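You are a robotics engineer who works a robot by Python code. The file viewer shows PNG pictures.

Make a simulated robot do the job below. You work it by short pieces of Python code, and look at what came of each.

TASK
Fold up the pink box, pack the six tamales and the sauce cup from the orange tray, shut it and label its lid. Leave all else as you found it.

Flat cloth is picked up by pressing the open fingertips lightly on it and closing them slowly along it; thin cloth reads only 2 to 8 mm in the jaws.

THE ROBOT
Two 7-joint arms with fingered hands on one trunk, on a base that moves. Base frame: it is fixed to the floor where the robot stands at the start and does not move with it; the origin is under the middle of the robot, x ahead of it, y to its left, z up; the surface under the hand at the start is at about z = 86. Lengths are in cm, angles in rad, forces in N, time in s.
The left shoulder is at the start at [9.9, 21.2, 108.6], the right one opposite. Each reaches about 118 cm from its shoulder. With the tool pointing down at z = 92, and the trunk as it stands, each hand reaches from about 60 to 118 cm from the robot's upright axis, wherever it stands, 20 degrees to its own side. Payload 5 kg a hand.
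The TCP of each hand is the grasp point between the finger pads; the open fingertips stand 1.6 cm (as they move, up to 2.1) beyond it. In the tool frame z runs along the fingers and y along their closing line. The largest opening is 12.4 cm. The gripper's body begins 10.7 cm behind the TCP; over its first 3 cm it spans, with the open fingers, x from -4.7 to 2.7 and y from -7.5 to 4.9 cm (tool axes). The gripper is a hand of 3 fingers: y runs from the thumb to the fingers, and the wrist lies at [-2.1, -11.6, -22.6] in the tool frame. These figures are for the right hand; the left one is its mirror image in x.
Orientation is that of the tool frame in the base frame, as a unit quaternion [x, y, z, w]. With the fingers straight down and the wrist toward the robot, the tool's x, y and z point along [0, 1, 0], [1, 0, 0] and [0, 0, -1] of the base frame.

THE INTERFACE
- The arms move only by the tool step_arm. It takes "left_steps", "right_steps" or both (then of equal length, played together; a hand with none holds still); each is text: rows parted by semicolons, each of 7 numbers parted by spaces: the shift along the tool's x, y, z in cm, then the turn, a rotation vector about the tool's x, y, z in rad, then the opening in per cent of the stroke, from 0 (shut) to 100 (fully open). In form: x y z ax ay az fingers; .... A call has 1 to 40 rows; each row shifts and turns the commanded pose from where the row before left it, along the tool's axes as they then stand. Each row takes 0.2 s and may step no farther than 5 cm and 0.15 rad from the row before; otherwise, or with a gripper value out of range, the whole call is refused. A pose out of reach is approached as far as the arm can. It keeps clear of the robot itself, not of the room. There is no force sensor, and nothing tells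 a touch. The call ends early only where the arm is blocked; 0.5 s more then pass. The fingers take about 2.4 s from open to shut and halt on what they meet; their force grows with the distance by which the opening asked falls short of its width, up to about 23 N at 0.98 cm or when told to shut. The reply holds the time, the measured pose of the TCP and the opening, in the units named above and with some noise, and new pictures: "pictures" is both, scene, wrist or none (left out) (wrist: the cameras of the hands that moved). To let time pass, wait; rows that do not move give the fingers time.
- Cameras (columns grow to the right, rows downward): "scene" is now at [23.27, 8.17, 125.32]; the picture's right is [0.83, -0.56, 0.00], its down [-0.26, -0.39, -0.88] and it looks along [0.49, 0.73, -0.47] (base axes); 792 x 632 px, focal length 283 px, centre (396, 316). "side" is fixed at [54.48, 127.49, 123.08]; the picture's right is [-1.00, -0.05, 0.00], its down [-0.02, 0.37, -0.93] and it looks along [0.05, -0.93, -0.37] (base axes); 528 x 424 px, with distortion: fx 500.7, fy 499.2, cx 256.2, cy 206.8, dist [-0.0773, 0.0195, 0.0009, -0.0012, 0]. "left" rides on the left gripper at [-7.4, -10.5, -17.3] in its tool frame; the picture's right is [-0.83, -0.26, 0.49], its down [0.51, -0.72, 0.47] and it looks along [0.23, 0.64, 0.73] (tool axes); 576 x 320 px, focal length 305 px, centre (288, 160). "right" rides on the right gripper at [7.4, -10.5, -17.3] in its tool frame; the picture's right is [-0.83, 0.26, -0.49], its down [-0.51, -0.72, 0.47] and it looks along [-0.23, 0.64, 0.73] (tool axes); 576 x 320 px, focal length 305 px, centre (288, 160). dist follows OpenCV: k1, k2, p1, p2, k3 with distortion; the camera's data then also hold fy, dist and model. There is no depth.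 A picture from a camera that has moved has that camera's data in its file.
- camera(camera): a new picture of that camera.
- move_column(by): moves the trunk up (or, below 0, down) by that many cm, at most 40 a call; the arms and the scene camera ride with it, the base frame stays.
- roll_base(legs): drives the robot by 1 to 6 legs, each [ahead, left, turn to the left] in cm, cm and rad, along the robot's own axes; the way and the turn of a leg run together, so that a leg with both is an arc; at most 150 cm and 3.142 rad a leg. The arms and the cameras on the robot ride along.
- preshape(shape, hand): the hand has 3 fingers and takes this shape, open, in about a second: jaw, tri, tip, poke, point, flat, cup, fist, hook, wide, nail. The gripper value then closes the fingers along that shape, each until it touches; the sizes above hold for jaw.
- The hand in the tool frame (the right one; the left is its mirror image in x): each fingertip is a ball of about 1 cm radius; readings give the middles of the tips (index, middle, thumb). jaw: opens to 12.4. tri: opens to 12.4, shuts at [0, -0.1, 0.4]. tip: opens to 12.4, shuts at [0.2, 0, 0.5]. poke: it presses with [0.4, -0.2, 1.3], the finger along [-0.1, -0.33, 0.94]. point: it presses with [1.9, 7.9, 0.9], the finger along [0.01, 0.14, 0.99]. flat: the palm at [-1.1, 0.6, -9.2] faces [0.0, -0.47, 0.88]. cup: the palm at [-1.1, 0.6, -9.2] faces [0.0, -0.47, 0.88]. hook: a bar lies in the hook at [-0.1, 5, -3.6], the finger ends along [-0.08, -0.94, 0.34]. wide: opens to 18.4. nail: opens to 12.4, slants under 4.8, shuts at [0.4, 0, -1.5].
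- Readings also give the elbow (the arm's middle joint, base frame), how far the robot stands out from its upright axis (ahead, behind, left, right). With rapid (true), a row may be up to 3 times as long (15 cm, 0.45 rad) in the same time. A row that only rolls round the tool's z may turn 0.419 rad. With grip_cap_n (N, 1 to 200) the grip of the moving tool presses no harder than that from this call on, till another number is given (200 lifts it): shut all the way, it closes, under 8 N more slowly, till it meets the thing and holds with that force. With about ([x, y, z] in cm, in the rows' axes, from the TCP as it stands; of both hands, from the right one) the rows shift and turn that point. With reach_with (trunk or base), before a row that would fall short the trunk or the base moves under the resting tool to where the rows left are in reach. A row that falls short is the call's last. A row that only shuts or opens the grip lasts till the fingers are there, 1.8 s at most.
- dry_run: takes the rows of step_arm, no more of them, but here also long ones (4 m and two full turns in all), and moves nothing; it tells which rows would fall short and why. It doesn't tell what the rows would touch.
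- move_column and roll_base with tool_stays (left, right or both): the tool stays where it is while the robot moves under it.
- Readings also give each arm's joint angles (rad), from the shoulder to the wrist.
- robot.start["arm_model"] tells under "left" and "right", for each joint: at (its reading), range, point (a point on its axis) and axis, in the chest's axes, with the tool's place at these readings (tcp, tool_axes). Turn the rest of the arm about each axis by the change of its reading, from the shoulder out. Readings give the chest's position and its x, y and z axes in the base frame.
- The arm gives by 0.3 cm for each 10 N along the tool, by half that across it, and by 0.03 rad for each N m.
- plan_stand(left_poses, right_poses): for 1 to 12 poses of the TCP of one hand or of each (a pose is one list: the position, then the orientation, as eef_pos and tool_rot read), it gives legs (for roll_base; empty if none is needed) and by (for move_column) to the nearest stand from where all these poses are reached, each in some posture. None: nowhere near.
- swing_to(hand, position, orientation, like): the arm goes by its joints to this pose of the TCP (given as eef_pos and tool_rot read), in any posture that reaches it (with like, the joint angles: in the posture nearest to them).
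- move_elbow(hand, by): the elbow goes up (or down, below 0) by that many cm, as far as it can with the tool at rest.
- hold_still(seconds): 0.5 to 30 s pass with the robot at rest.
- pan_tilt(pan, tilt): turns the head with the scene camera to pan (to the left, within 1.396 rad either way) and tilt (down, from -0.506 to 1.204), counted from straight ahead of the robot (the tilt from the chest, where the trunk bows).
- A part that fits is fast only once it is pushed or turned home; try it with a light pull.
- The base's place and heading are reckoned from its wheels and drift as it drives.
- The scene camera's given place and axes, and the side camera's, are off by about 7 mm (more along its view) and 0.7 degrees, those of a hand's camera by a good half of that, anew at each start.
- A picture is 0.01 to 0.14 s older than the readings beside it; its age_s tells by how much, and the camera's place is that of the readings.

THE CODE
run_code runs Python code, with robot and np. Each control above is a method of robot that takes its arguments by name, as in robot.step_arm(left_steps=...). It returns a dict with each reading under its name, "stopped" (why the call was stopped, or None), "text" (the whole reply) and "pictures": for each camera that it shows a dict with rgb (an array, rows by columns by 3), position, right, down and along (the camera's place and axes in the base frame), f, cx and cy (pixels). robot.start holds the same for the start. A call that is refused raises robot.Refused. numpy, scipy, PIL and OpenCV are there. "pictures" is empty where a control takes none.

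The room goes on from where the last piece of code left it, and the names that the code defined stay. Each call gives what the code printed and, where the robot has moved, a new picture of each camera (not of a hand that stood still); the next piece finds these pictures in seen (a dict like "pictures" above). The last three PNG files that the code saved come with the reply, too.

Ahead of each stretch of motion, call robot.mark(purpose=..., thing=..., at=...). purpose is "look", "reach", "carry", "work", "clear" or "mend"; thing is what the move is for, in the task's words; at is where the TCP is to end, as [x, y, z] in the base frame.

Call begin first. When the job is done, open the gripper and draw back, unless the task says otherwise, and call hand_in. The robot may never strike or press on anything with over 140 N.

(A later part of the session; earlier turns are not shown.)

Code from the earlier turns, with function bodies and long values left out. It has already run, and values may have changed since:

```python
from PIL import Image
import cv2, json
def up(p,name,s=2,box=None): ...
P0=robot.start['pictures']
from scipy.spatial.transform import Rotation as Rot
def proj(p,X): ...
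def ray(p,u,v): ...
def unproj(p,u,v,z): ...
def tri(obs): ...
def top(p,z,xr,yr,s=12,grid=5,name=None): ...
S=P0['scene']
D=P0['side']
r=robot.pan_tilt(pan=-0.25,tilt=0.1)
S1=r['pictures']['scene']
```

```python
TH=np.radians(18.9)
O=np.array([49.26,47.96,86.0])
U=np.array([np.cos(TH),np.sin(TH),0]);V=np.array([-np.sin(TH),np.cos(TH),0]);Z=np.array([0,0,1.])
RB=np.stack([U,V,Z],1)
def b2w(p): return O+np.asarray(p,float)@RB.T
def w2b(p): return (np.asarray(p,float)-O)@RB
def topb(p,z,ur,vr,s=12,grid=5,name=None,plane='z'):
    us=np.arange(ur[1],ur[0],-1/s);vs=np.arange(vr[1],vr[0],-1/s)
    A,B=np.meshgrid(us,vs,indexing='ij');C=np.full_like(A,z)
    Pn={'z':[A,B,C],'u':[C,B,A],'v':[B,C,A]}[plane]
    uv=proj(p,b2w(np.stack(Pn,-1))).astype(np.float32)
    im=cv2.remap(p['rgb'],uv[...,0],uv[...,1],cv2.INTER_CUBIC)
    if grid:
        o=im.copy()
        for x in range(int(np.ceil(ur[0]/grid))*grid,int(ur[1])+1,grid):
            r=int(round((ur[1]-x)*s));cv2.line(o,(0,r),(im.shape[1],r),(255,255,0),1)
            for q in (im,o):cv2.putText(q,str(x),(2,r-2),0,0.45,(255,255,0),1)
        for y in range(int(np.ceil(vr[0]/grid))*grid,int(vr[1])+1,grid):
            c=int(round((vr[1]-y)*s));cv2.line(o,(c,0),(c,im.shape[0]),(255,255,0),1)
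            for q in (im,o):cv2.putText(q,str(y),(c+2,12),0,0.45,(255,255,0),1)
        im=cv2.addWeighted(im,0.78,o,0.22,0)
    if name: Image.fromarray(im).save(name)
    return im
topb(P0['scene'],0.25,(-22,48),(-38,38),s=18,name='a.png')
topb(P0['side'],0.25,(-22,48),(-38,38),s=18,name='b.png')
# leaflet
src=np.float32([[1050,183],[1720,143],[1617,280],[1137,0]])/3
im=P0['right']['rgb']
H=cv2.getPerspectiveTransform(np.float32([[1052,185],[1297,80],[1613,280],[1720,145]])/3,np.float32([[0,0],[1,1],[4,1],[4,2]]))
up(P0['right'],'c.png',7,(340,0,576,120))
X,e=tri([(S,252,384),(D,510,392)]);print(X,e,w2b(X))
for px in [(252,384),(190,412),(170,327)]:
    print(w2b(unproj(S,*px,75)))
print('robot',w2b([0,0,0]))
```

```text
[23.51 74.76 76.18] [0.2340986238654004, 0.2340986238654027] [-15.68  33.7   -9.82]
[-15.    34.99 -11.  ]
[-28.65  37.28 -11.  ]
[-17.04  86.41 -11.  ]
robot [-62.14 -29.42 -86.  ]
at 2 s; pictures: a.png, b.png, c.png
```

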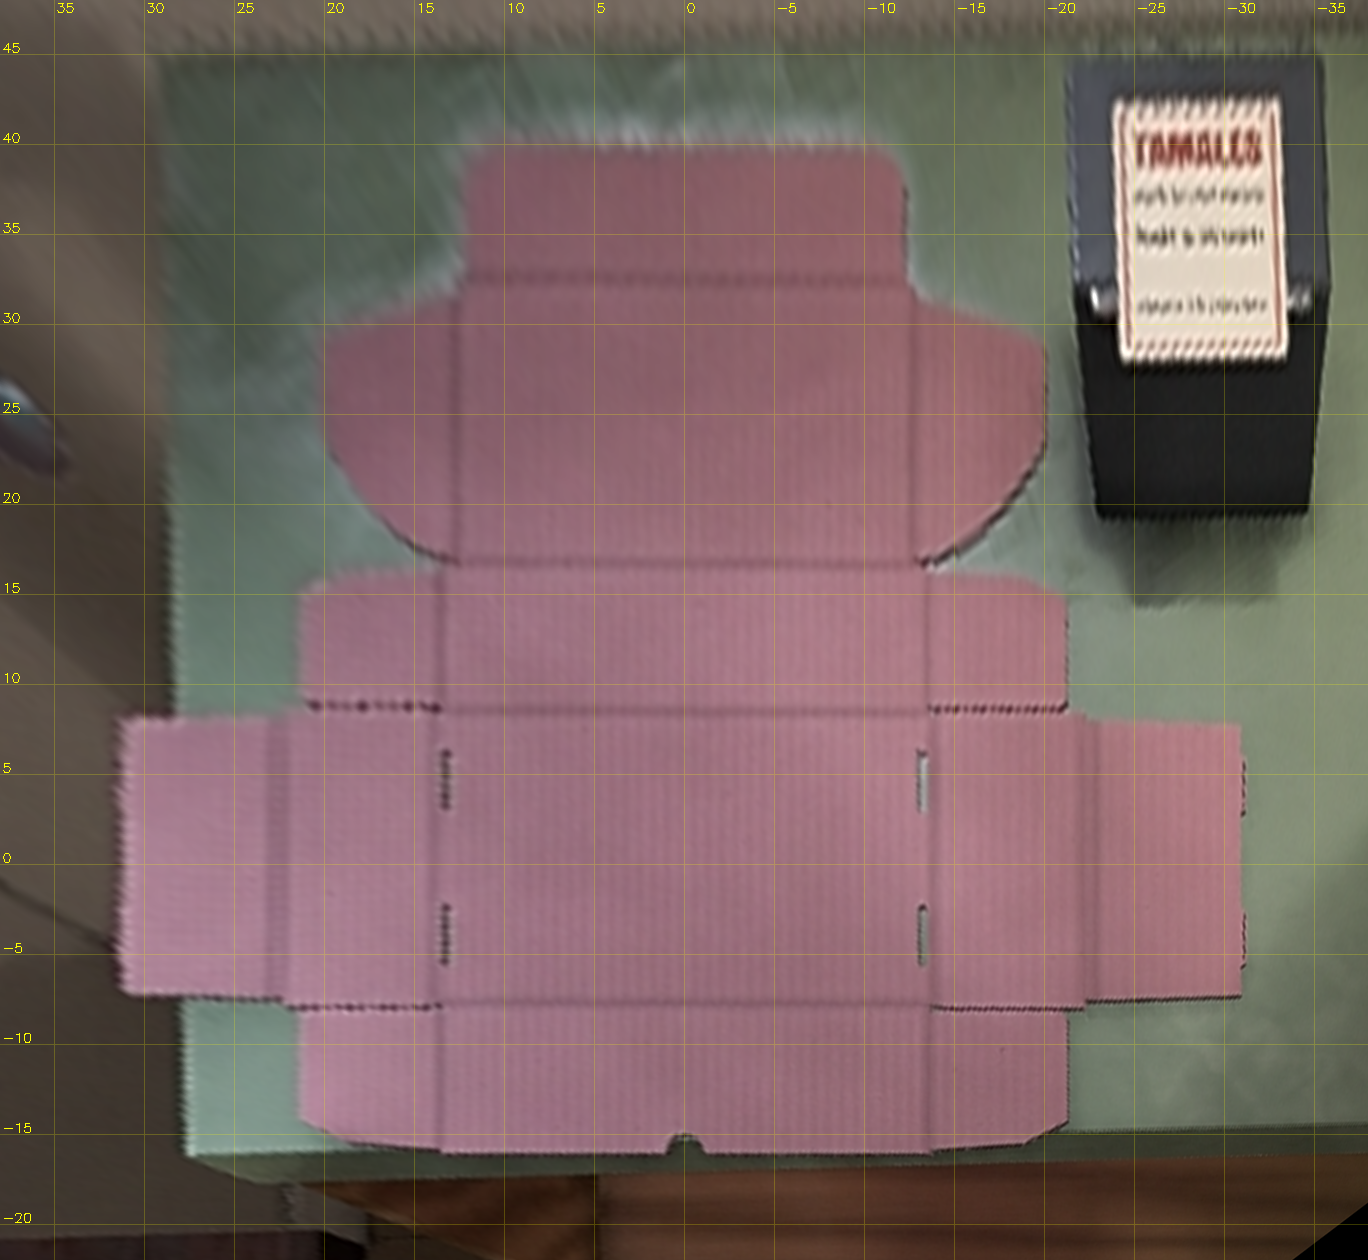

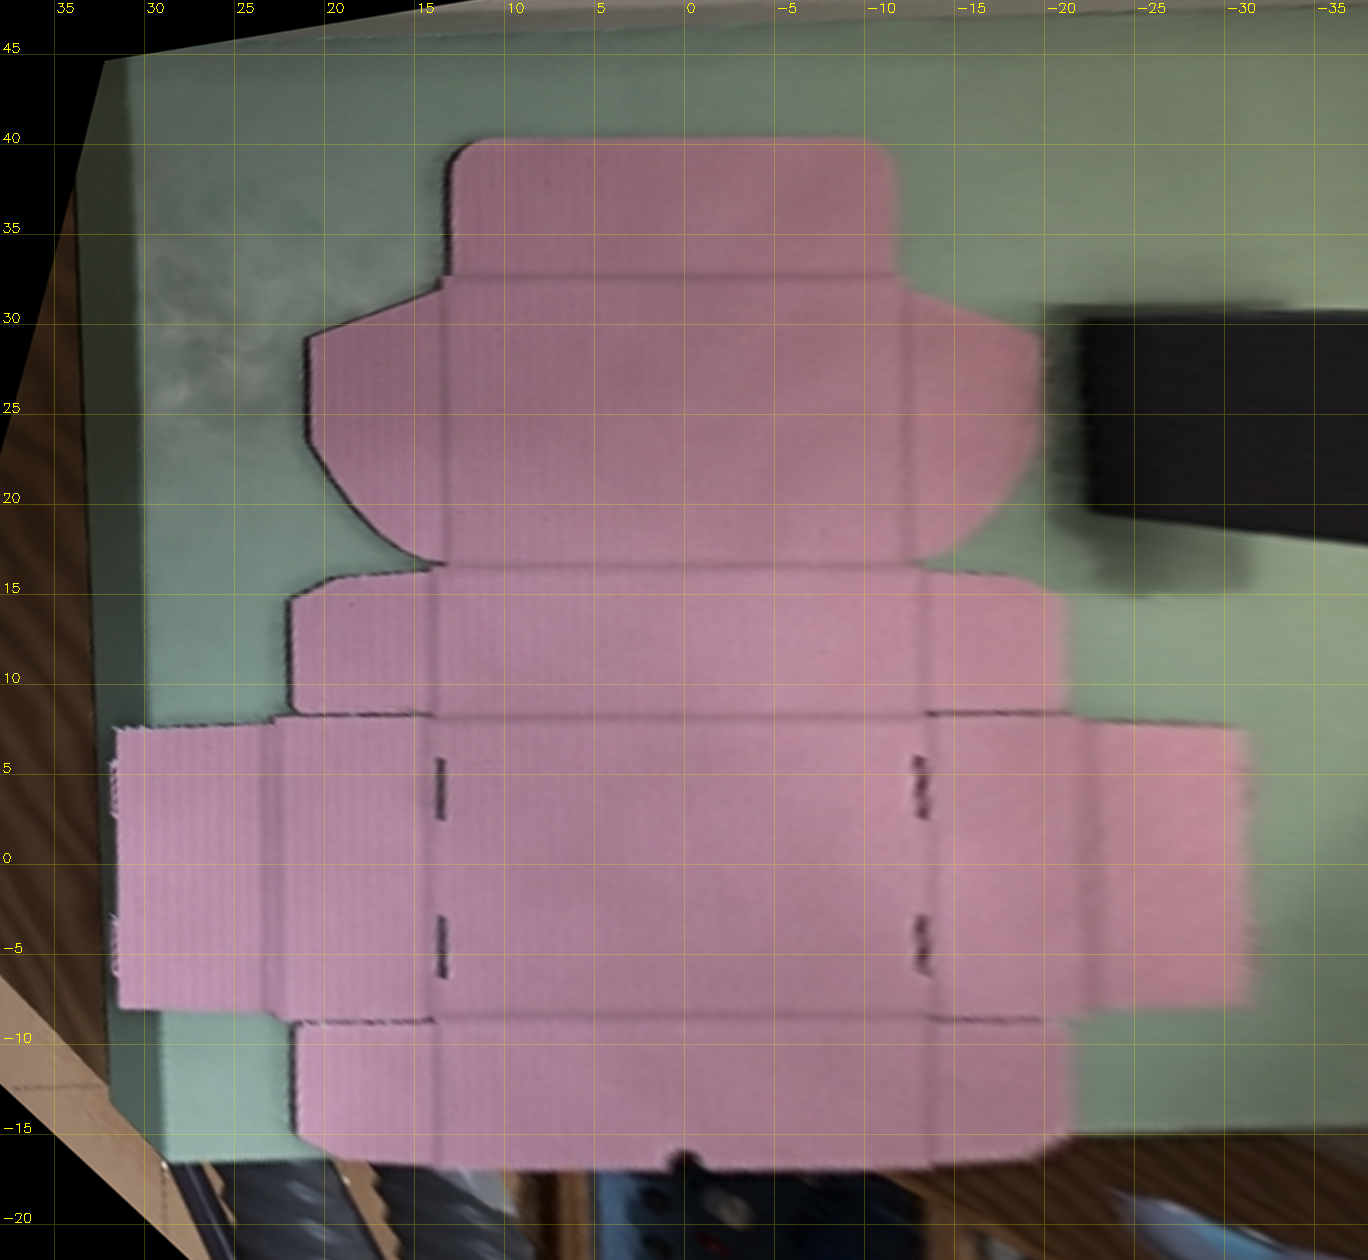

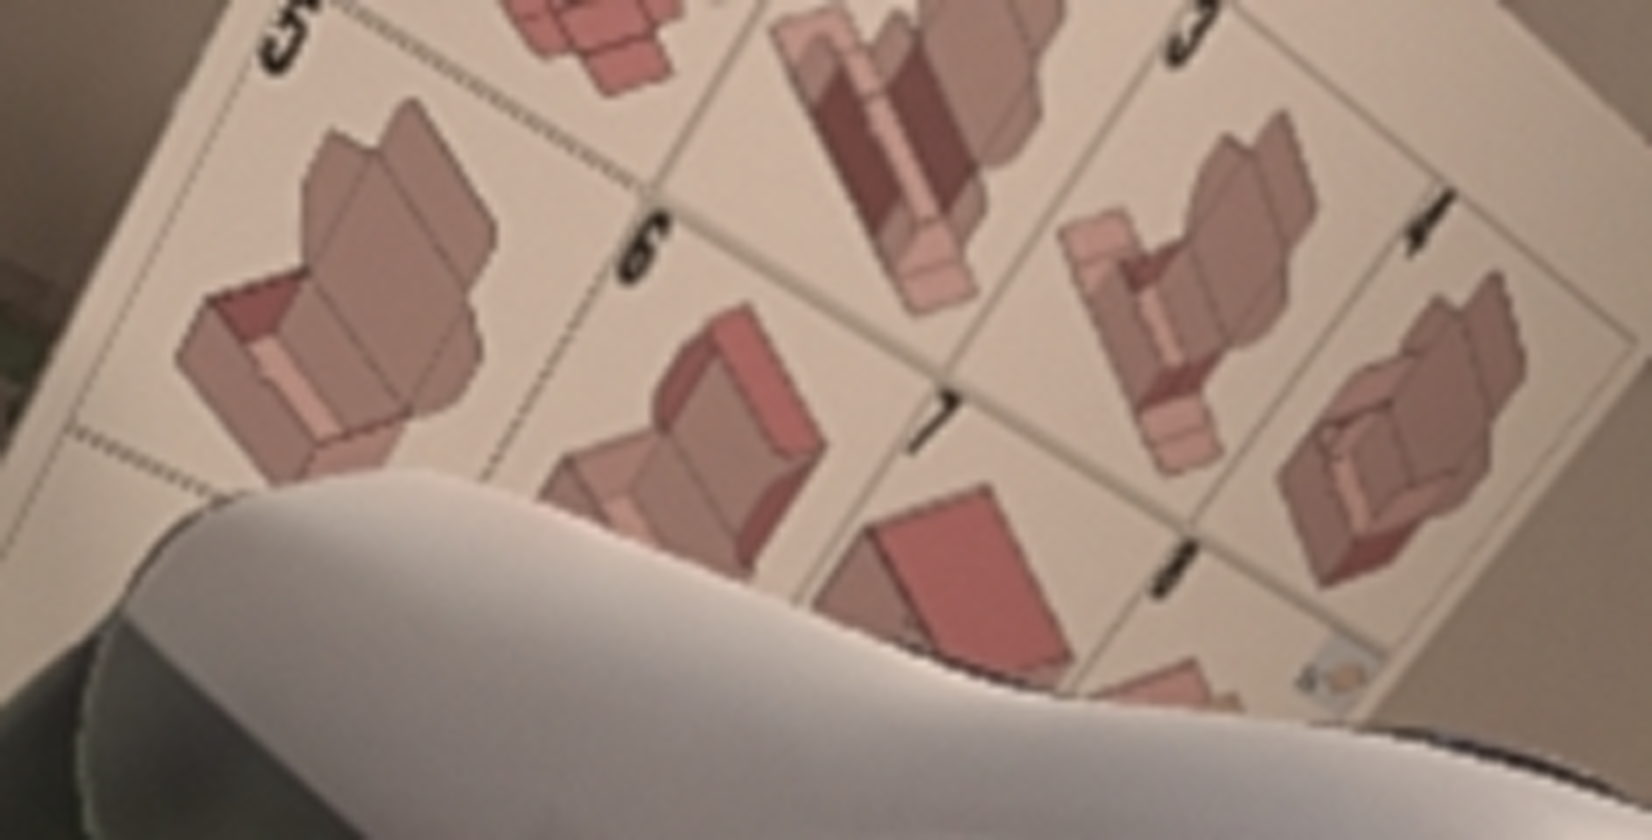

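```python
from scipy.optimize import least_squares
AM=robot.start['arm_model']
def fk_chest(h,q):
    m=AM[h];R=np.eye(3);t=np.zeros(3);pts=[]
    for i in range(7):
        p=np.array(m['point'][i]);a=np.array(m['axis'][i]);a=a/np.linalg.norm(a)
        pts.append(R@p+t)
        Ri=Rot.from_rotvec(a*(q[i]-m['at'][i])).as_matrix()
        t=R@(p-Ri@p)+t;R=R@Ri
    return R@np.array(m['tcp'])+t,R@np.array(m['tool_axes']).T,np.array(pts)
def chest_of(r): return np.array(r['chest position']),np.array(r['chest axes']).T
def fk(h,q,ch):
    p,R,pts=fk_chest(h,q);c,C=ch
    return c+C@p,C@R,c+pts@C.T
ch0=chest_of(robot.start)
for h in ('left','right'):
    p,R,pts=fk(h,robot.start[h+'_joint angles'],ch0);print(p,R,pts,sep='\n')
def ik(h,p,R,ch,q0,w=0.3):
    rg=np.array(AM[h]['range']);q0=np.clip(q0,rg[:,0]+1e-3,rg[:,1]-1e-3)
    def f(q):
        pp,RR,_=fk(h,q,ch)
        return np.r_[pp-p,30*Rot.from_matrix(R.T@RR).as_rotvec(),w*(q-q0)]
    s=least_squares(f,q0,bounds=(rg[:,0],rg[:,1]),xtol=1e-4,ftol=1e-4)
    return s.x,np.linalg.norm(s.fun[:6]),np.min(np.minimum(s.x-rg[:,0],rg[:,1]-s.x))
# cooker / plate
for px in [(150,378),(207,370),(60,355),(20,275),(95,280)]:
    print(px,[w2b(unproj(S,*px,z)) for z in (76,85,100)])
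print(robot.dry_run(right_steps="0 0 -5 0 0 0 100")['text'])
```

```text
[ 38.24  59.32 101.92]
[[-0.  1.  0.]
 [ 1.  0. -0.]
 [-0.  0. -1.]]
[[  9.9   12.82 108.55]
 [  9.9   21.19 108.55]
 [  5.95  33.51 102.32]
 [ -1.21  64.06  90.09]
 [  8.05  65.64 101.24]
 [ 26.64  61.48 124.46]
 [ 29.95  61.48 120.06]]
[69.03  3.81 97.6 ]
[[ 0.  1.  0.]
 [ 1. -0. -0.]
 [-0.  0. -1.]]
[[  9.9  -12.77 108.55]
 [  9.9  -21.15 108.55]
 [ 22.67 -26.39 104.59]
 [ 54.08 -35.88  96.97]
 [ 57.59 -23.77 104.3 ]
 [ 57.44   1.74 120.15]
 [ 60.76   1.72 115.76]]
(150, 378) [array([-30.45,  57.3 , -10.  ]), array([-31.73,  41.51,  -1.  ]), array([-33.87,  15.19,  14.  ])]
(207, 370) [array([-19.94,  48.9 , -10.  ]), array([-23.14,  34.64,  -1.  ]), array([-28.48,  10.88,  14.  ])]
(60, 355) [array([-43.1 ,  90.86, -10.  ]), array([-42.07,  68.95,  -1.  ]), array([-40.36,  32.42,  14.  ])]
(20, 275) [array([-44.25, 206.4 , -10.  ]), array([-43.02, 163.4 ,  -1.  ]), array([-40.96,  91.74,  14.  ])]
(95, 280) [array([-22.75, 166.28, -10.  ]), array([-25.44, 130.6 ,  -1.  ]), array([-29.92,  71.14,  14.  ])]
every row is in reach
right fingertips at the last pose, as now bent (base frame): [[76.1, 4.8, 102.2], [76.2, 2.3, 102.1], [61.8, 3.9, 102.4]]
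at 2 s; pictures: scene, side
```

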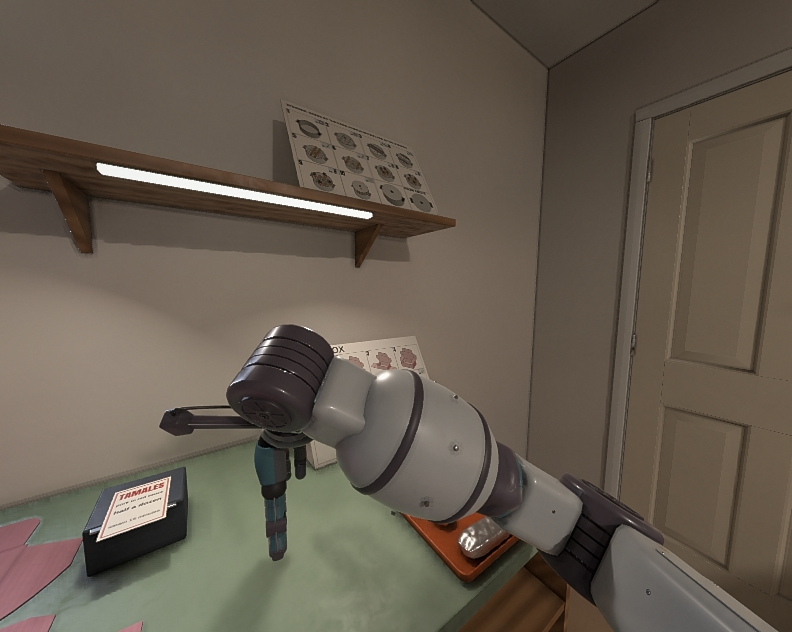

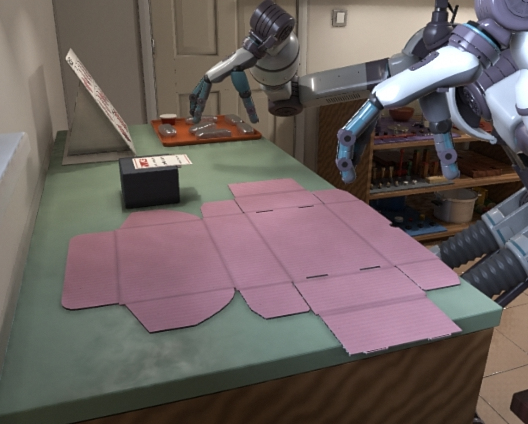

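```python
def ori(yaw,pitch=0,roll=0):
    # box-frame orientation: tool y points along yaw (0=+u), z down; pitch tips z toward y; roll about the heading
    a=np.radians(yaw);y=np.array([np.cos(a),np.sin(a),0]);z=np.array([0,0,-1.]);x=np.cross(y,z)
    R=np.stack([x,y,z],1)
    return R@Rot.from_euler('y',roll,degrees=True).as_matrix()@Rot.from_euler('x',-pitch,degrees=True).as_matrix()
FT=np.array([0,13,-2.4])
keys=[('right',(0,0,1.5),ori(70),0),('right',(-3,18,1.5),ori(70),0),('right',(-10,0,1.5),ori(90),0),
('left',(14.5,30,-1.2),ori(-90,38),FT),('left',(6,30,6),ori(-100,15),FT),('left',(-24,10,-1),ori(-45),FT),
('left',(-10,28,0),ori(-90),FT),('left',(-10,13,3),ori(-90),0),('right',(-17,-20,-1),ori(45),FT),('right',(-10,-13,3),ori(90),0),('left',(-10,0,1.5),ori(-90),0),('right',(-24,-20,5),ori(30),FT)]
def stand_ch(u,v,hd,dz,pitch=0.631,fw=8.3):
    p=b2w([u,v,0]);Rz=Rot.from_euler('z',TH+np.radians(hd)).as_matrix()
    return np.r_[p[:2],0]+Rz@np.array([fw,0,109.7+dz]),Rz@Rot.from_euler('y',pitch).as_matrix()
for st in [(-70,-3,0,0),(-70,-3,0,22),(-75,-3,5,22),(-70,-3,5,27,0.3,2)]:
    ch=stand_ch(*st);print(st)
    for h,p,R,off in keys:
        off=np.zeros(3)+off
        q0=np.array([1.0,0.7,0.5,1.6,0,-0.5,0]) if h=='left' else np.array([1.0,0.7,-0.5,1.6,0,-0.5,0])
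        q,e,m=ik(h,b2w(np.array(p)-R@off),RB@R,ch,q0)
        print(' ',h,p,q,round(e,2),round(m,2),'elbow',w2b(fk(h,q,ch)[2][3]).round(0),'wr',w2b(fk(h,q,ch)[2][5]).round(0))
```

```text
(-70, -3, 0, 0)
  right (0, 0, 1.5) [ 1.56  0.4  -0.68  1.9   1.18 -1.61 -0.14] 0.01 0.4 elbow [-23. -41.  -2.] wr [ -2. -12.  24.]
  right (-3, 18, 1.5) [ 1.58  0.07 -0.79  1.79  0.94 -1.65 -0.01] 0.01 0.36 elbow [-20. -25.  -4.] wr [-5.  6. 24.]
  right (-10, 0, 1.5) [ 1.54  0.46 -0.72  2.06  1.41 -1.63 -0.29] 0.01 0.38 elbow [-24. -43.  -2.] wr [ -8. -12.  24.]
  left (14.5, 30, -1.2) [ 1.65  0.51  0.03  0.47  1.51 -2.01 -1.72] 0.05 0.0 elbow [-23.  41.   4.] wr [17. 62. -0.]
  left (6, 30, 6) [ 1.63  0.77 -0.41  1.04  1.79 -2.01 -1.46] 0.03 0.0 elbow [-29.  51.   6.] wr [13. 58. 19.]
  left (-24, 10, -1) [ 0.49  1.01  0.27  2.51  1.51 -1.47 -0.02] 9.4 0.0 elbow [-60.  59.  -3.] wr [-29.  35.  18.]
  left (-10, 28, 0) [-0.16  1.77  0.63  1.81  2.32 -1.19 -1.4 ] 0.02 0.54 elbow [-50.  65.  29.] wr [-8. 53. 20.]
  left (-10, 13, 3) [ 1.32  0.59 -0.27  2.08  1.54 -1.89 -0.52] 0.01 0.12 elbow [-32.  44.  -6.] wr [-8. 25. 26.]
  right (-17, -20, -1) [ 1.1   1.71 -0.65  2.51  1.53 -0.74  0.06] 3.3 0.0 elbow [-60. -72.  28.] wr [-29. -41.  19.]
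  right (-10, -13, 3) [ 1.48  0.69 -0.56  2.09  1.59 -1.65 -0.43] 0.01 0.35 elbow [-30. -53.  -1.] wr [ -8. -25.  26.]
  left (-10, 0, 1.5) [ 1.38  0.39 -0.45  2.09  1.36 -1.86 -0.39] 0.01 0.15 elbow [-27.  35.  -8.] wr [-8. 12. 24.]
  right (-24, -20, 5) [ 0.67  1.04  0.37  2.51  1.62 -1.67  0.3 ] 12.64 0.0 elbow [-56. -66.  -0.] wr [-30. -42.  26.]
(-70, -3, 0, 22)
  right (0, 0, 1.5) [ 1.27  0.43 -0.76  1.8   1.   -1.33 -0.35] 0.01 0.67 elbow [-31. -42.  10.] wr [ -2. -12.  24.]
  right (-3, 18, 1.5) [ 1.3   0.13 -0.88  1.7   0.76 -1.36 -0.2 ] 0.0 0.53 elbow [-29. -28.   8.] wr [-5.  6. 24.]
  right (-10, 0, 1.5) [ 1.24  0.51 -0.82  1.95  1.18 -1.39 -0.56] 0.01 0.56 elbow [-33. -45.  11.] wr [ -8. -12.  24.]
  left (14.5, 30, -1.2) [ 1.6   0.5  -0.55  0.16  1.93 -1.75 -2.13] 5.22 0.13 elbow [-23.  40.  23.] wr [11. 59.  3.]
  left (6, 30, 6) [ 1.42  0.55 -0.08  0.82  1.32 -2.01 -1.81] 0.03 0.0 elbow [-29.  43.  18.] wr [13. 58. 19.]
  left (-24, 10, -1) [ 0.    1.06 -0.06  2.51  0.74 -0.87  0.02] 1.08 0.0 elbow [-71.  60.  23.] wr [-39.  30.  18.]
  left (-10, 28, 0) [ 0.79  0.71  0.11  1.67  1.38 -1.82 -1.4 ] 0.01 0.18 elbow [-51.  50.   9.] wr [-8. 53. 20.]
  left (-10, 13, 3) [ 0.97  0.59 -0.32  2.    1.28 -1.66 -0.86] 0.01 0.35 elbow [-43.  44.   7.] wr [-8. 25. 26.]
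  right (-17, -20, -1) [ 0.67  1.46 -0.75  2.4   0.7  -0.59  0.37] 0.0 0.11 elbow [-57. -71.  37.] wr [-33. -39.  19.]
  right (-10, -13, 3) [ 1.16  0.72 -0.66  2.01  1.35 -1.4  -0.71] 0.01 0.51 elbow [-39. -54.  14.] wr [ -8. -25.  26.]
  left (-10, 0, 1.5) [ 1.04  0.41 -0.5   1.98  1.11 -1.63 -0.73] 0.01 0.38 elbow [-40.  36.   5.] wr [-8. 12. 24.]
  right (-24, -20, 5) [ 0.72  1.62 -0.95  2.51  0.34 -0.49  0.94] 7.15 0.0 elbow [-58. -72.  44.] wr [-39. -40.  21.]
(-75, -3, 5, 22)
  right (0, 0, 1.5) [ 1.28  0.47 -0.68  1.72  1.03 -1.32 -0.4 ] 0.01 0.69 elbow [-33. -40.  11.] wr [ -2. -12.  24.]
  right (-3, 18, 1.5) [ 1.33  0.19 -0.8   1.62  0.81 -1.34 -0.24] 0.01 0.59 elbow [-30. -27.  10.] wr [-5.  6. 24.]
  right (-10, 0, 1.5) [ 1.23  0.55 -0.73  1.88  1.21 -1.39 -0.61] 0.01 0.62 elbow [-35. -44.  11.] wr [ -8. -12.  24.]
  left (14.5, 30, -1.2) [ 1.68  0.42 -0.9   0.16  2.21 -1.63 -2.12] 9.11 0.13 elbow [-29.  39.  24.] wr [ 7. 58.  5.]
  left (6, 30, 6) [ 1.83  0.31  0.48  0.18  0.39 -1.93 -2.16] 0.35 0.08 elbow [-26.  39.  31.] wr [13. 58. 19.]
  left (-24, 10, -1) [ 0.37  0.93 -0.27  2.44  0.79 -1.07 -0.07] 0.0 0.07 elbow [-74.  56.  15.] wr [-40.  29.  19.]
  left (-10, 28, 0) [ 1.03  0.56 -0.02  1.5   1.24 -1.9  -1.45] 0.01 0.11 elbow [-50.  46.   9.] wr [-8. 53. 20.]
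  left (-10, 13, 3) [ 1.11  0.41 -0.37  1.82  1.19 -1.76 -0.95] 0.01 0.25 elbow [-45.  39.   6.] wr [-8. 25. 26.]
  right (-17, -20, -1) [ 0.69  1.52 -0.76  2.34  0.73 -0.51  0.42] 0.0 0.17 elbow [-56. -70.  40.] wr [-33. -39.  19.]
  right (-10, -13, 3) [ 1.14  0.75 -0.57  1.92  1.38 -1.41 -0.76] 0.01 0.59 elbow [-40. -53.  14.] wr [ -8. -25.  26.]
  left (-10, 0, 1.5) [ 1.13  0.25 -0.51  1.8   1.05 -1.69 -0.84] 0.01 0.32 elbow [-43.  31.   5.] wr [-8. 12. 24.]
  right (-24, -20, 5) [ 0.8   1.66 -0.99  2.51  0.33 -0.53  1.05] 5.17 0.0 elbow [-57. -71.  46.] wr [-40. -38.  22.]
(-70, -3, 5, 27, 0.3, 2)
  right (0, 0, 1.5) [ 0.95  0.48 -0.76  1.62  1.04 -1.2  -0.45] 0.01 0.8 elbow [-34. -41.  17.] wr [ -2. -12.  24.]
  right (-3, 18, 1.5) [ 0.99  0.2  -0.87  1.53  0.82 -1.21 -0.27] 0.0 0.6 elbow [-32. -28.  15.] wr [-5.  6. 24.]
  right (-10, 0, 1.5) [ 0.9   0.56 -0.82  1.79  1.21 -1.28 -0.67] 0.01 0.73 elbow [-37. -44.  17.] wr [ -8. -12.  24.]
  left (14.5, 30, -1.2) [ 1.29  0.4  -0.75  0.16  2.06 -1.56 -2.16] 11.78 0.13 elbow [-30.  38.  28.] wr [ 4. 56.  7.]
  left (6, 30, 6) [ 1.44  0.33  0.25  0.16  0.63 -1.83 -2.2 ] 2.45 0.12 elbow [-27.  38.  35.] wr [10. 57. 20.]
  left (-24, 10, -1) [ 0.06  0.95 -0.38  2.33  0.75 -0.94 -0.09] 0.0 0.18 elbow [-75.  56.  21.] wr [-40.  29.  19.]
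  left (-10, 28, 0) [ 0.7   0.52 -0.02  1.39  1.16 -1.85 -1.56] 0.01 0.15 elbow [-51.  44.  13.] wr [-8. 53. 20.]
  left (-10, 13, 3) [ 0.74  0.41 -0.39  1.73  1.16 -1.68 -1.04] 0.01 0.33 elbow [-48.  38.  11.] wr [-8. 25. 26.]
  right (-17, -20, -1) [ 0.46  1.41 -0.92  2.24  0.66 -0.5   0.4 ] 0.0 0.27 elbow [-56. -70.  40.] wr [-33. -39.  19.]
  right (-10, -13, 3) [ 0.81  0.75 -0.67  1.84  1.37 -1.3  -0.82] 0.01 0.67 elbow [-41. -53.  20.] wr [ -8. -25.  26.]
  left (-10, 0, 1.5) [ 0.77  0.26 -0.54  1.71  1.03 -1.6  -0.93] 0.01 0.4 elbow [-45.  31.  10.] wr [-8. 12. 24.]
  right (-24, -20, 5) [ 0.4   1.53 -1.01  2.51  0.12 -0.7   1.12] 1.56 0.0 elbow [-58. -71.  45.] wr [-43. -35.  24.]
at 2 s; pictures: none, as the robot has not moved
```

```python
robot.mark(purpose="reach",thing="pink box",at=[69.0,3.9,117.6])
r=robot.move_column(by=20)
print(r['text'])
Sa=robot.camera(camera='scene')['pictures']['scene']
up(Sa,'a.png',2)
robot.mark(purpose="look",thing="floor room beside the counter",at=r['right_eef_pos'])
r=robot.pan_tilt(pan=1.3,tilt=0.8)
S2=r['pictures']['scene']
up(S2,'b.png',2)
```

```text
time: 4.8
left_eef_pos: [38.17, 59.18, 121.91]
left_tool_rot: [0.707, 0.707, -0.001, 0.001]
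left_gripper_width: 12.39
left_shape: jaw
left_fingertips: [[-0.95, 7.09, 0.39], [1.61, 7.13, 0.5], [0.02, -7.23, 0.25]]
left_joint angles: [0.147, 1.049, 1.176, 2.204, 1.431, -1.918, 0.155]
left_elbow: [2.36, 64.23, 107.62]
right_eef_pos: [69.09, 3.84, 117.44]
right_tool_rot: [0.707, 0.707, 0.0, -0.001]
right_gripper_width: 12.34
right_shape: jaw
right_fingertips: [[0.94, 7.13, 0.44], [-1.64, 7.21, 0.48], [0.03, -7.21, 0.19]]
right_joint angles: [1.616, 0.319, -0.887, 1.955, 0.703, -2.009, 1.086]
right_elbow: [50.22, -33.45, 114.23]
trunk travel left (down, up): [-47.5, 8.8]
robot x, y, heading: [0.29, 0.09, -0.003]
stands out: [78.6, 26.0, 72.8, 42.2]
chest position: [4.26, 0.19, 129.19]
chest axes: [[0.9199, -0.0001, -0.3922], [0.0001, 1.0, -0.0001], [0.3922, 0.0001, 0.9199]]
head pan, tilt: [-0.248, 0.099]
at 7 s; pictures: scene, right, left, side, a.png, b.png
```

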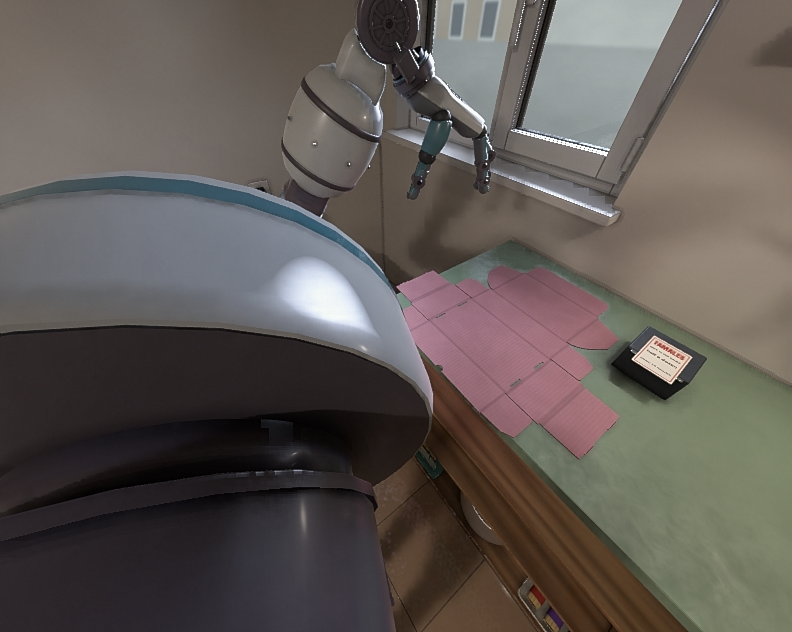

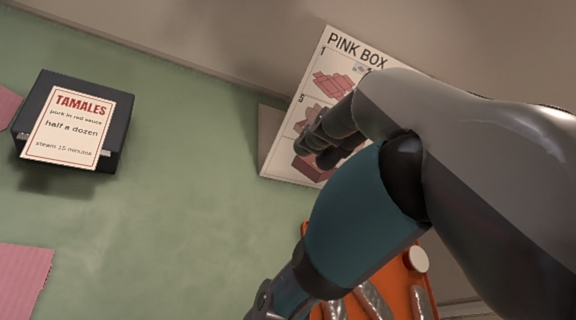

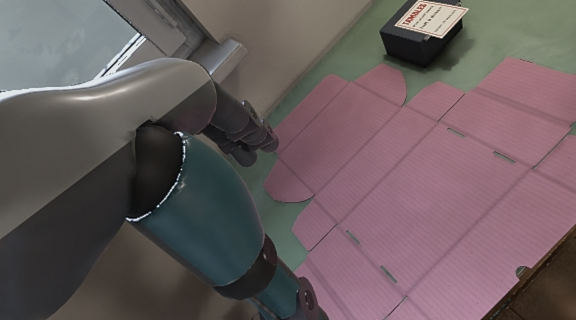

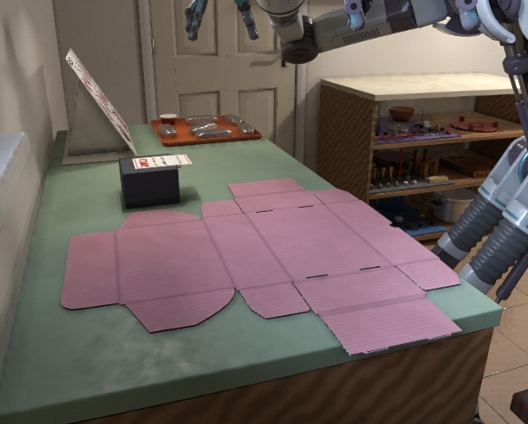

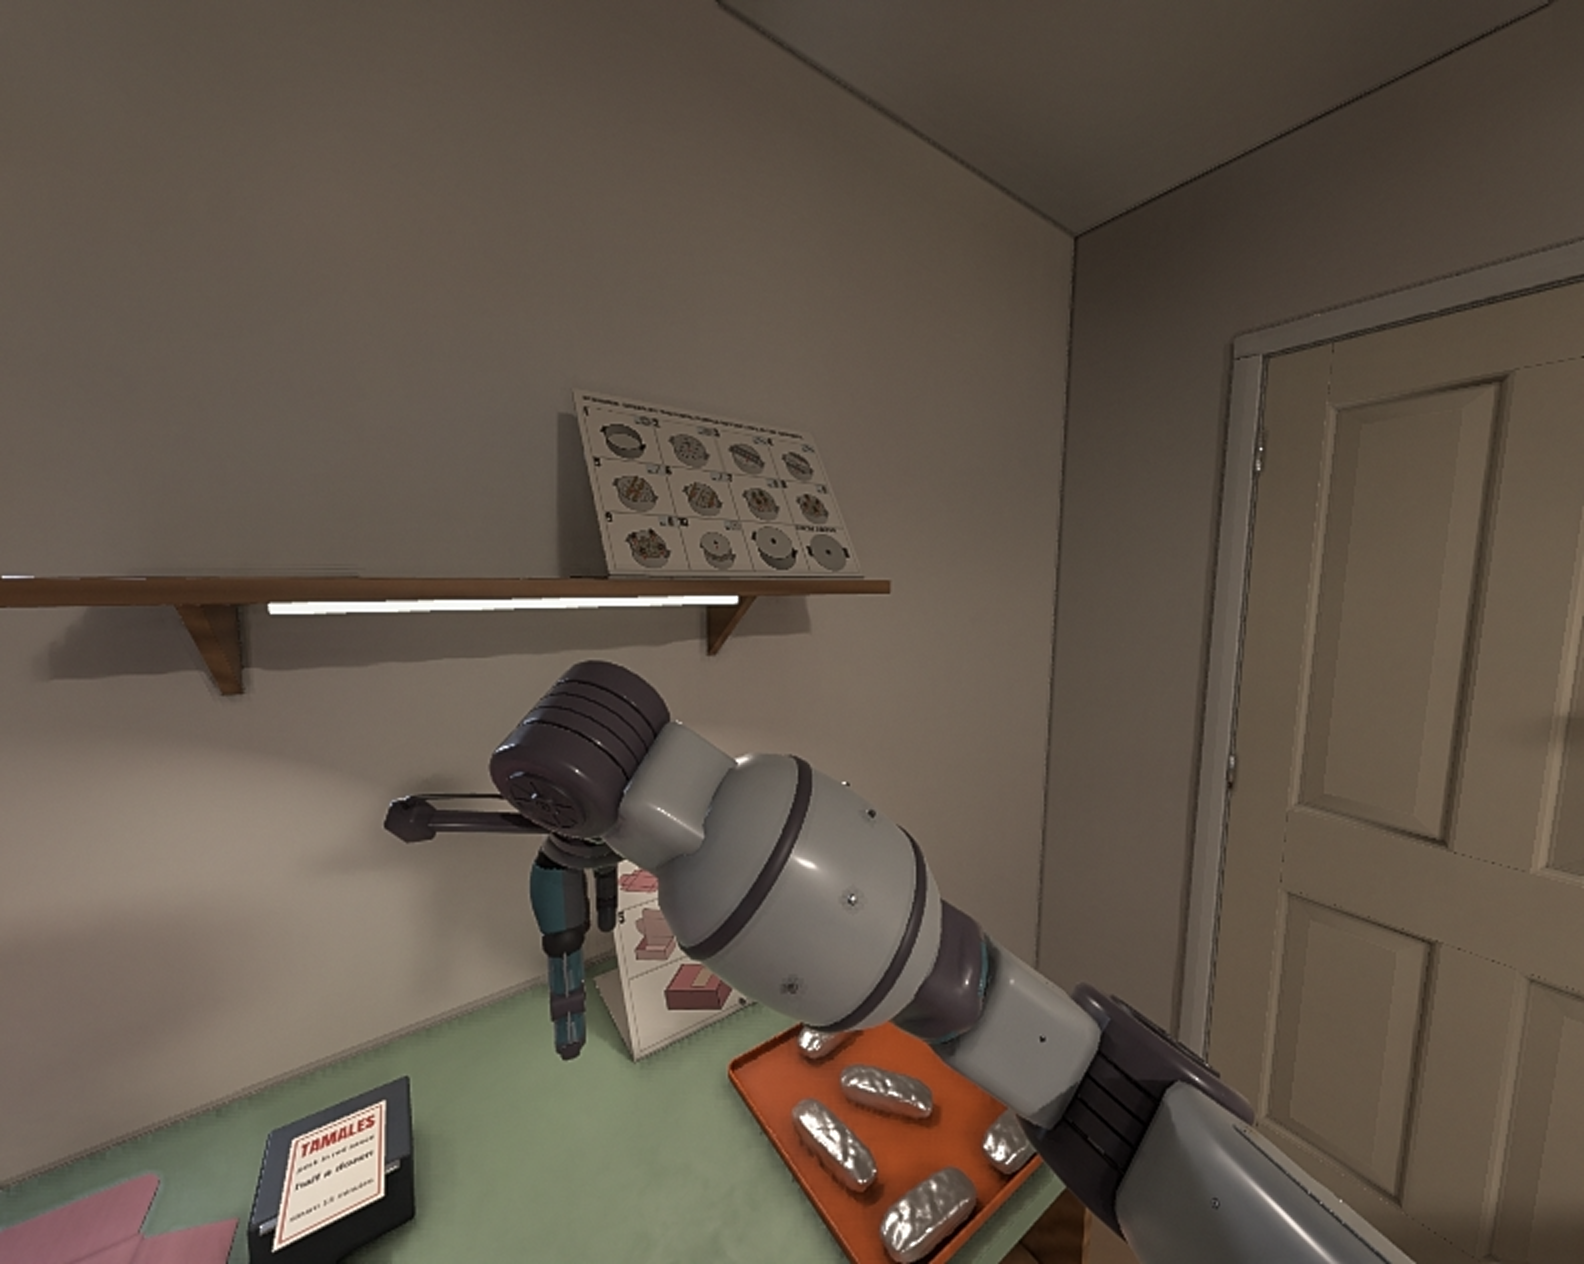

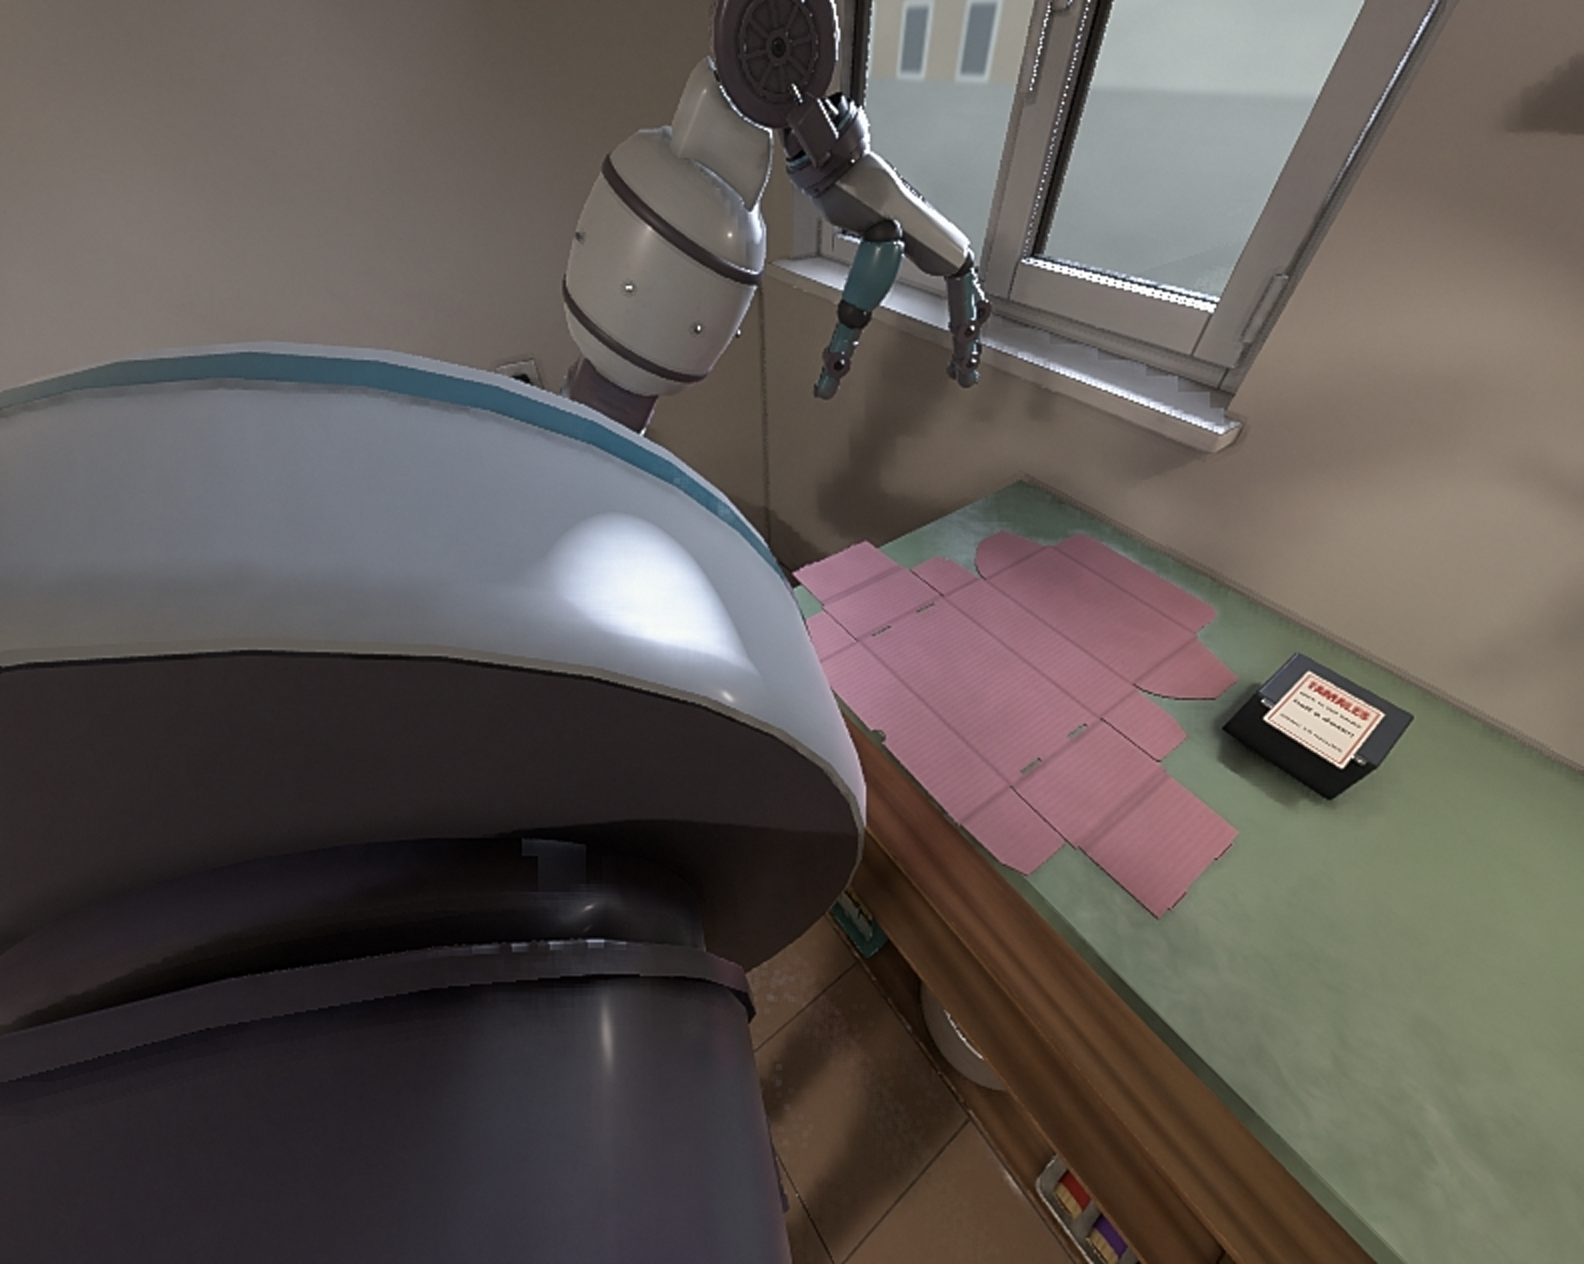

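```python
P1={k:v for k,v in seen.items()}
keys=[('right',(-2,0,1.5),ori(90,0,-30),0),('right',(-11.5,18,1.5),ori(90,0,-30),0),('right',(-7,16,1.5),ori(90,0,-10),0),
('left',(5,30,-1.2),ori(-90,22),FT),('left',(5,30,-1.2),ori(-80,22),FT),('left',(-3,30,6),ori(-95,10),FT),('left',(-24.5,26,-1),ori(-65),FT),
('left',(-10,45,-1),ori(-90),FT),('left',(-10,31,3),ori(-90),0),('right',(-17,-2,-1),ori(70),FT),('right',(-10,4,3),ori(90),0),('left',(-10,18,1.5),ori(-90),0),('right',(-20,-2,5),ori(70),FT),('right',(2,-2,5),ori(100),FT)]
print(ori(90,0,-30),ori(90,0,30))
for st in [(-66,-5,0),(-66,-5,6),(-63,-6,5)]:
    ch=stand_ch(*st,19.5,0.403,4.0);print(st)
    for h,p,R,off in keys:
        off=np.zeros(3)+off
        q0=np.array([1.0,0.9,0.5,1.6,0,-0.5,0]) if h=='left' else np.array([1.0,0.7,-0.5,1.6,0,-0.5,0])
        q,e,m=ik(h,b2w(np.array(p)-R@off),RB@R,ch,q0)
        print(' ',h,p,q,round(e,2),round(m,2),'elbow',w2b(fk(h,q,ch)[2][3]).round(0),'wr',w2b(fk(h,q,ch)[2][5]).round(0))
```

```text
[[-0.87  0.    0.5 ]
 [ 0.    1.   -0.  ]
 [-0.5   0.   -0.87]] [[-0.87  0.   -0.5 ]
 [ 0.    1.    0.  ]
 [ 0.5   0.   -0.87]]
(-66, -5, 0)
  right (-2, 0, 1.5) [ 1.14  0.59 -1.04  2.03  0.8  -1.04 -0.56] 0.01 0.48 elbow [-31. -50.  13.] wr [-11. -12.  22.]
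  right (-11.5, 18, 1.5) [ 1.1   0.24 -1.18  2.03  0.46 -1.24 -0.32] 0.0 0.49 elbow [-29. -35.   7.] wr [-21.   6.  22.]
  right (-7, 16, 1.5) [ 1.16  0.22 -1.02  1.81  0.9  -1.31 -0.42] 0.01 0.62 elbow [-26. -34.   9.] wr [-9.  4. 24.]
  left (5, 30, -1.2) [ 1.07  0.46  0.28  0.81  1.14 -2.01 -1.84] 0.02 0.0 elbow [-31.  38.  11.] wr [ 7. 60.  8.]
  left (5, 30, -1.2) [ 0.92  0.44  0.37  1.04  1.2  -1.93 -1.65] 0.01 0.08 elbow [-36.  38.   7.] wr [ 2. 60.  8.]
  left (-3, 30, 6) [ 0.88  0.67  0.07  1.32  1.45 -2.   -1.54] 0.02 0.0 elbow [-40.  46.  11.] wr [ 2. 57. 22.]
  left (-24.5, 26, -1) [-0.15  0.68  0.56  2.19  1.43 -1.51 -1.04] 0.01 0.32 elbow [-76.  48.  10.] wr [-33.  49.  19.]
  left (-10, 45, -1) [ 0.7   0.78  0.27  1.27  1.28 -2.01 -1.75] 0.01 0.0 elbow [-47.  50.  11.] wr [-8. 70. 19.]
  left (-10, 31, 3) [ 0.64  0.79 -0.03  1.86  1.49 -1.75 -1.14] 0.01 0.25 elbow [-49.  50.  10.] wr [-8. 43. 26.]
  right (-17, -2, -1) [ 0.82  0.96 -0.89  2.32  1.   -1.05 -0.14] 0.0 0.19 elbow [-46. -64.  16.] wr [-23. -26.  19.]
  right (-10, 4, 3) [ 1.12  0.42 -0.91  1.94  1.16 -1.39 -0.43] 0.01 0.57 elbow [-29. -43.  10.] wr [-8. -8. 26.]
  left (-10, 18, 1.5) [ 0.72  0.72 -0.26  1.97  1.4  -1.63 -0.94] 0.01 0.38 elbow [-46.  47.   9.] wr [-8. 30. 24.]
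  right (-20, -2, 5) [ 0.86  1.   -0.85  2.45  1.04 -1.12 -0.04] 0.0 0.06 elbow [-46. -65.  18.] wr [-26. -26.  25.]
  right (2, -2, 5) [ 1.14  0.47 -0.6   1.55  1.37 -1.64 -1.06] 0.01 0.37 elbow [-29. -46.  12.] wr [  8. -26.  25.]
(-66, -5, 6)
  right (-2, 0, 1.5) [ 1.09  0.71 -0.99  2.09  0.78 -1.02 -0.5 ] 0.01 0.43 elbow [-29. -51.  14.] wr [-11. -12.  22.]
  right (-11.5, 18, 1.5) [ 1.07  0.33 -1.13  2.08  0.44 -1.25 -0.28] 0.0 0.44 elbow [-27. -35.   7.] wr [-21.   6.  22.]
  right (-7, 16, 1.5) [ 1.14  0.33 -0.98  1.87  0.9  -1.29 -0.37] 0.01 0.64 elbow [-24. -35.  10.] wr [-9.  4. 24.]
  left (5, 30, -1.2) [ 1.18  0.35  0.26  0.7   1.01 -2.01 -1.9 ] 0.02 0.0 elbow [-31.  38.  13.] wr [ 7. 60.  8.]
  left (5, 30, -1.2) [ 1.02  0.35  0.3   0.97  1.12 -1.93 -1.69] 0.01 0.07 elbow [-36.  37.   8.] wr [ 2. 60.  8.]
  left (-3, 30, 6) [ 1.    0.59 -0.06  1.26  1.41 -2.01 -1.56] 0.02 0.0 elbow [-40.  46.  11.] wr [ 2. 57. 22.]
  left (-24.5, 26, -1) [-0.03  0.8   0.36  2.16  1.44 -1.45 -1.01] 0.01 0.35 elbow [-77.  51.  12.] wr [-33.  49.  19.]
  left (-10, 45, -1) [ 0.85  0.72  0.1   1.22  1.25 -2.01 -1.76] 0.02 0.0 elbow [-47.  50.  12.] wr [-8. 70. 19.]
  left (-10, 31, 3) [ 0.78  0.68 -0.16  1.81  1.44 -1.81 -1.15] 0.01 0.2 elbow [-49.  48.   9.] wr [-8. 43. 26.]
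  right (-17, -2, -1) [ 0.75  1.09 -0.85  2.36  0.97 -0.95 -0.06] 0.0 0.15 elbow [-43. -65.  20.] wr [-23. -26.  19.]
  right (-10, 4, 3) [ 1.09  0.54 -0.86  2.    1.17 -1.36 -0.39] 0.01 0.51 elbow [-27. -45.  11.] wr [-8. -8. 26.]
  left (-10, 18, 1.5) [ 0.82  0.6  -0.36  1.91  1.35 -1.69 -0.96] 0.01 0.31 elbow [-46.  45.   7.] wr [-8. 30. 24.]
  right (-20, -2, 5) [ 0.78  1.15 -0.8   2.5   1.01 -1.02  0.03] 0.0 0.01 elbow [-43. -67.  23.] wr [-26. -26.  25.]
  right (2, -2, 5) [ 1.07  0.6  -0.54  1.62  1.41 -1.6  -1.02] 0.01 0.4 elbow [-28. -48.  12.] wr [  8. -26.  25.]
(-63, -6, 5)
  right (-2, 0, 1.5) [ 1.08  0.68 -1.02  2.14  0.72 -1.05 -0.44] 0.0 0.38 elbow [-27. -52.  13.] wr [-11. -12.  22.]
  right (-11.5, 18, 1.5) [ 1.05  0.29 -1.16  2.11  0.39 -1.29 -0.26] 0.0 0.41 elbow [-25. -35.   6.] wr [-21.   6.  22.]
  right (-7, 16, 1.5) [ 1.14  0.31 -1.02  1.92  0.86 -1.3  -0.31] 0.0 0.6 elbow [-22. -35.   9.] wr [-9.  4. 24.]
  left (5, 30, -1.2) [ 1.07  0.43  0.18  0.85  1.19 -2.01 -1.82] 0.01 0.0 elbow [-31.  39.  11.] wr [ 7. 60.  8.]
  left (5, 30, -1.2) [ 0.93  0.4   0.3   1.07  1.21 -1.94 -1.65] 0.01 0.07 elbow [-36.  37.   6.] wr [ 2. 60.  8.]
  left (-3, 30, 6) [ 0.91  0.64 -0.01  1.34  1.47 -2.01 -1.54] 0.01 0.0 elbow [-40.  46.  11.] wr [ 2. 57. 22.]
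  left (-24.5, 26, -1) [-0.12  0.73  0.49  2.19  1.44 -1.5  -1.06] 0.01 0.32 elbow [-76.  47.  11.] wr [-33.  49.  19.]
  left (-10, 45, -1) [ 0.75  0.76  0.17  1.29  1.3  -2.01 -1.76] 0.02 0.0 elbow [-47.  50.  11.] wr [-8. 70. 19.]
  left (-10, 31, 3) [ 0.69  0.76 -0.11  1.88  1.49 -1.77 -1.14] 0.01 0.24 elbow [-49.  49.  10.] wr [-8. 43. 26.]
  right (-17, -2, -1) [ 0.73  1.07 -0.88  2.42  0.9  -0.97 -0.01] 0.0 0.1 elbow [-41. -66.  19.] wr [-23. -26.  19.]
  right (-10, 4, 3) [ 1.09  0.53 -0.91  2.05  1.14 -1.35 -0.33] 0.01 0.46 elbow [-25. -46.  11.] wr [-8. -8. 26.]
  left (-10, 18, 1.5) [ 0.75  0.68 -0.33  1.99  1.4  -1.65 -0.94] 0.01 0.36 elbow [-46.  46.   8.] wr [-8. 30. 24.]
  right (-20, -2, 5) [ 0.75  1.1  -0.8   2.51  0.99 -1.06  0.03] 1.4 0.0 elbow [-41. -67.  21.] wr [-25. -26.  25.]
  right (2, -2, 5) [ 1.06  0.61 -0.58  1.71  1.42 -1.57 -0.97] 0.01 0.44 elbow [-26. -50.  12.] wr [  8. -26.  25.]
at 7 s; pictures: none, as the robot has not moved
```

```python
def leg_to(r,u,v,hd):
    x,y,h=r['robot x, y, heading'];t=b2w([u,v,0])[:2]-np.array([x,y])
    d=np.array([[np.cos(h),np.sin(h)],[-np.sin(h),np.cos(h)]])@t
    th=TH+np.radians(hd)-h
    if abs(th)<1e-4: return [float(d[0]),float(d[1]),0.]
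    A=np.array([[np.sin(th),-(1-np.cos(th))],[1-np.cos(th),np.sin(th)]])/th
    a=np.linalg.solve(A,d);return [float(a[0]),float(a[1]),float(th)]
leg=leg_to(r,-66,-5,0);print(leg)
robot.mark(purpose="reach",thing="pink box",at=list(b2w([3,-1,31.5])))
r=robot.roll_base(legs=[leg]);print(r['stopped'],r['robot x, y, heading'],w2b(r['robot x, y, heading'][:2]+[0]))
r=robot.pan_tilt(pan=0.25,tilt=0.7);print(r['text'])
S3=r['pictures']['scene']
up(S3,'a.png',2)
```

```text
[-8.181291491368137, 23.50620027174612, 0.33286722862692825]
None [-11.71, 21.17, 0.334] [-66.36  -5.6  -86.  ]
time: 11.3
left_eef_pos: [5.1, 89.68, 121.98]
left_tool_rot: [0.581, 0.814, 0.0, 0.002]
left_gripper_width: 12.39
left_shape: jaw
left_fingertips: [[-0.95, 7.09, 0.39], [1.61, 7.13, 0.5], [0.02, -7.23, 0.25]]
left_joint angles: [0.147, 1.049, 1.176, 2.206, 1.431, -1.916, 0.155]
left_elbow: [-30.73, 82.44, 107.66]
right_eef_pos: [52.27, 47.38, 117.61]
right_tool_rot: [0.58, 0.814, 0.001, -0.001]
right_gripper_width: 12.34
right_shape: jaw
right_fingertips: [[0.94, 7.13, 0.44], [-1.64, 7.21, 0.48], [0.03, -7.21, 0.19]]
right_joint angles: [1.618, 0.319, -0.887, 1.955, 0.703, -2.009, 1.086]
right_elbow: [46.53, 6.06, 114.13]
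trunk travel left (down, up): [-47.4, 8.9]
robot x, y, heading: [-11.74, 21.21, 0.334]
stands out: [78.5, 26.0, 72.8, 42.2]
chest position: [-7.65, 22.66, 129.01]
chest axes: [[0.8698, 0.2999, -0.3917], [-0.326, 0.9454, 0.0], [0.3703, 0.1276, 0.9201]]
head pan, tilt: [0.25, 0.7]
at 11 s; pictures: scene, right, left, side, a.png
```

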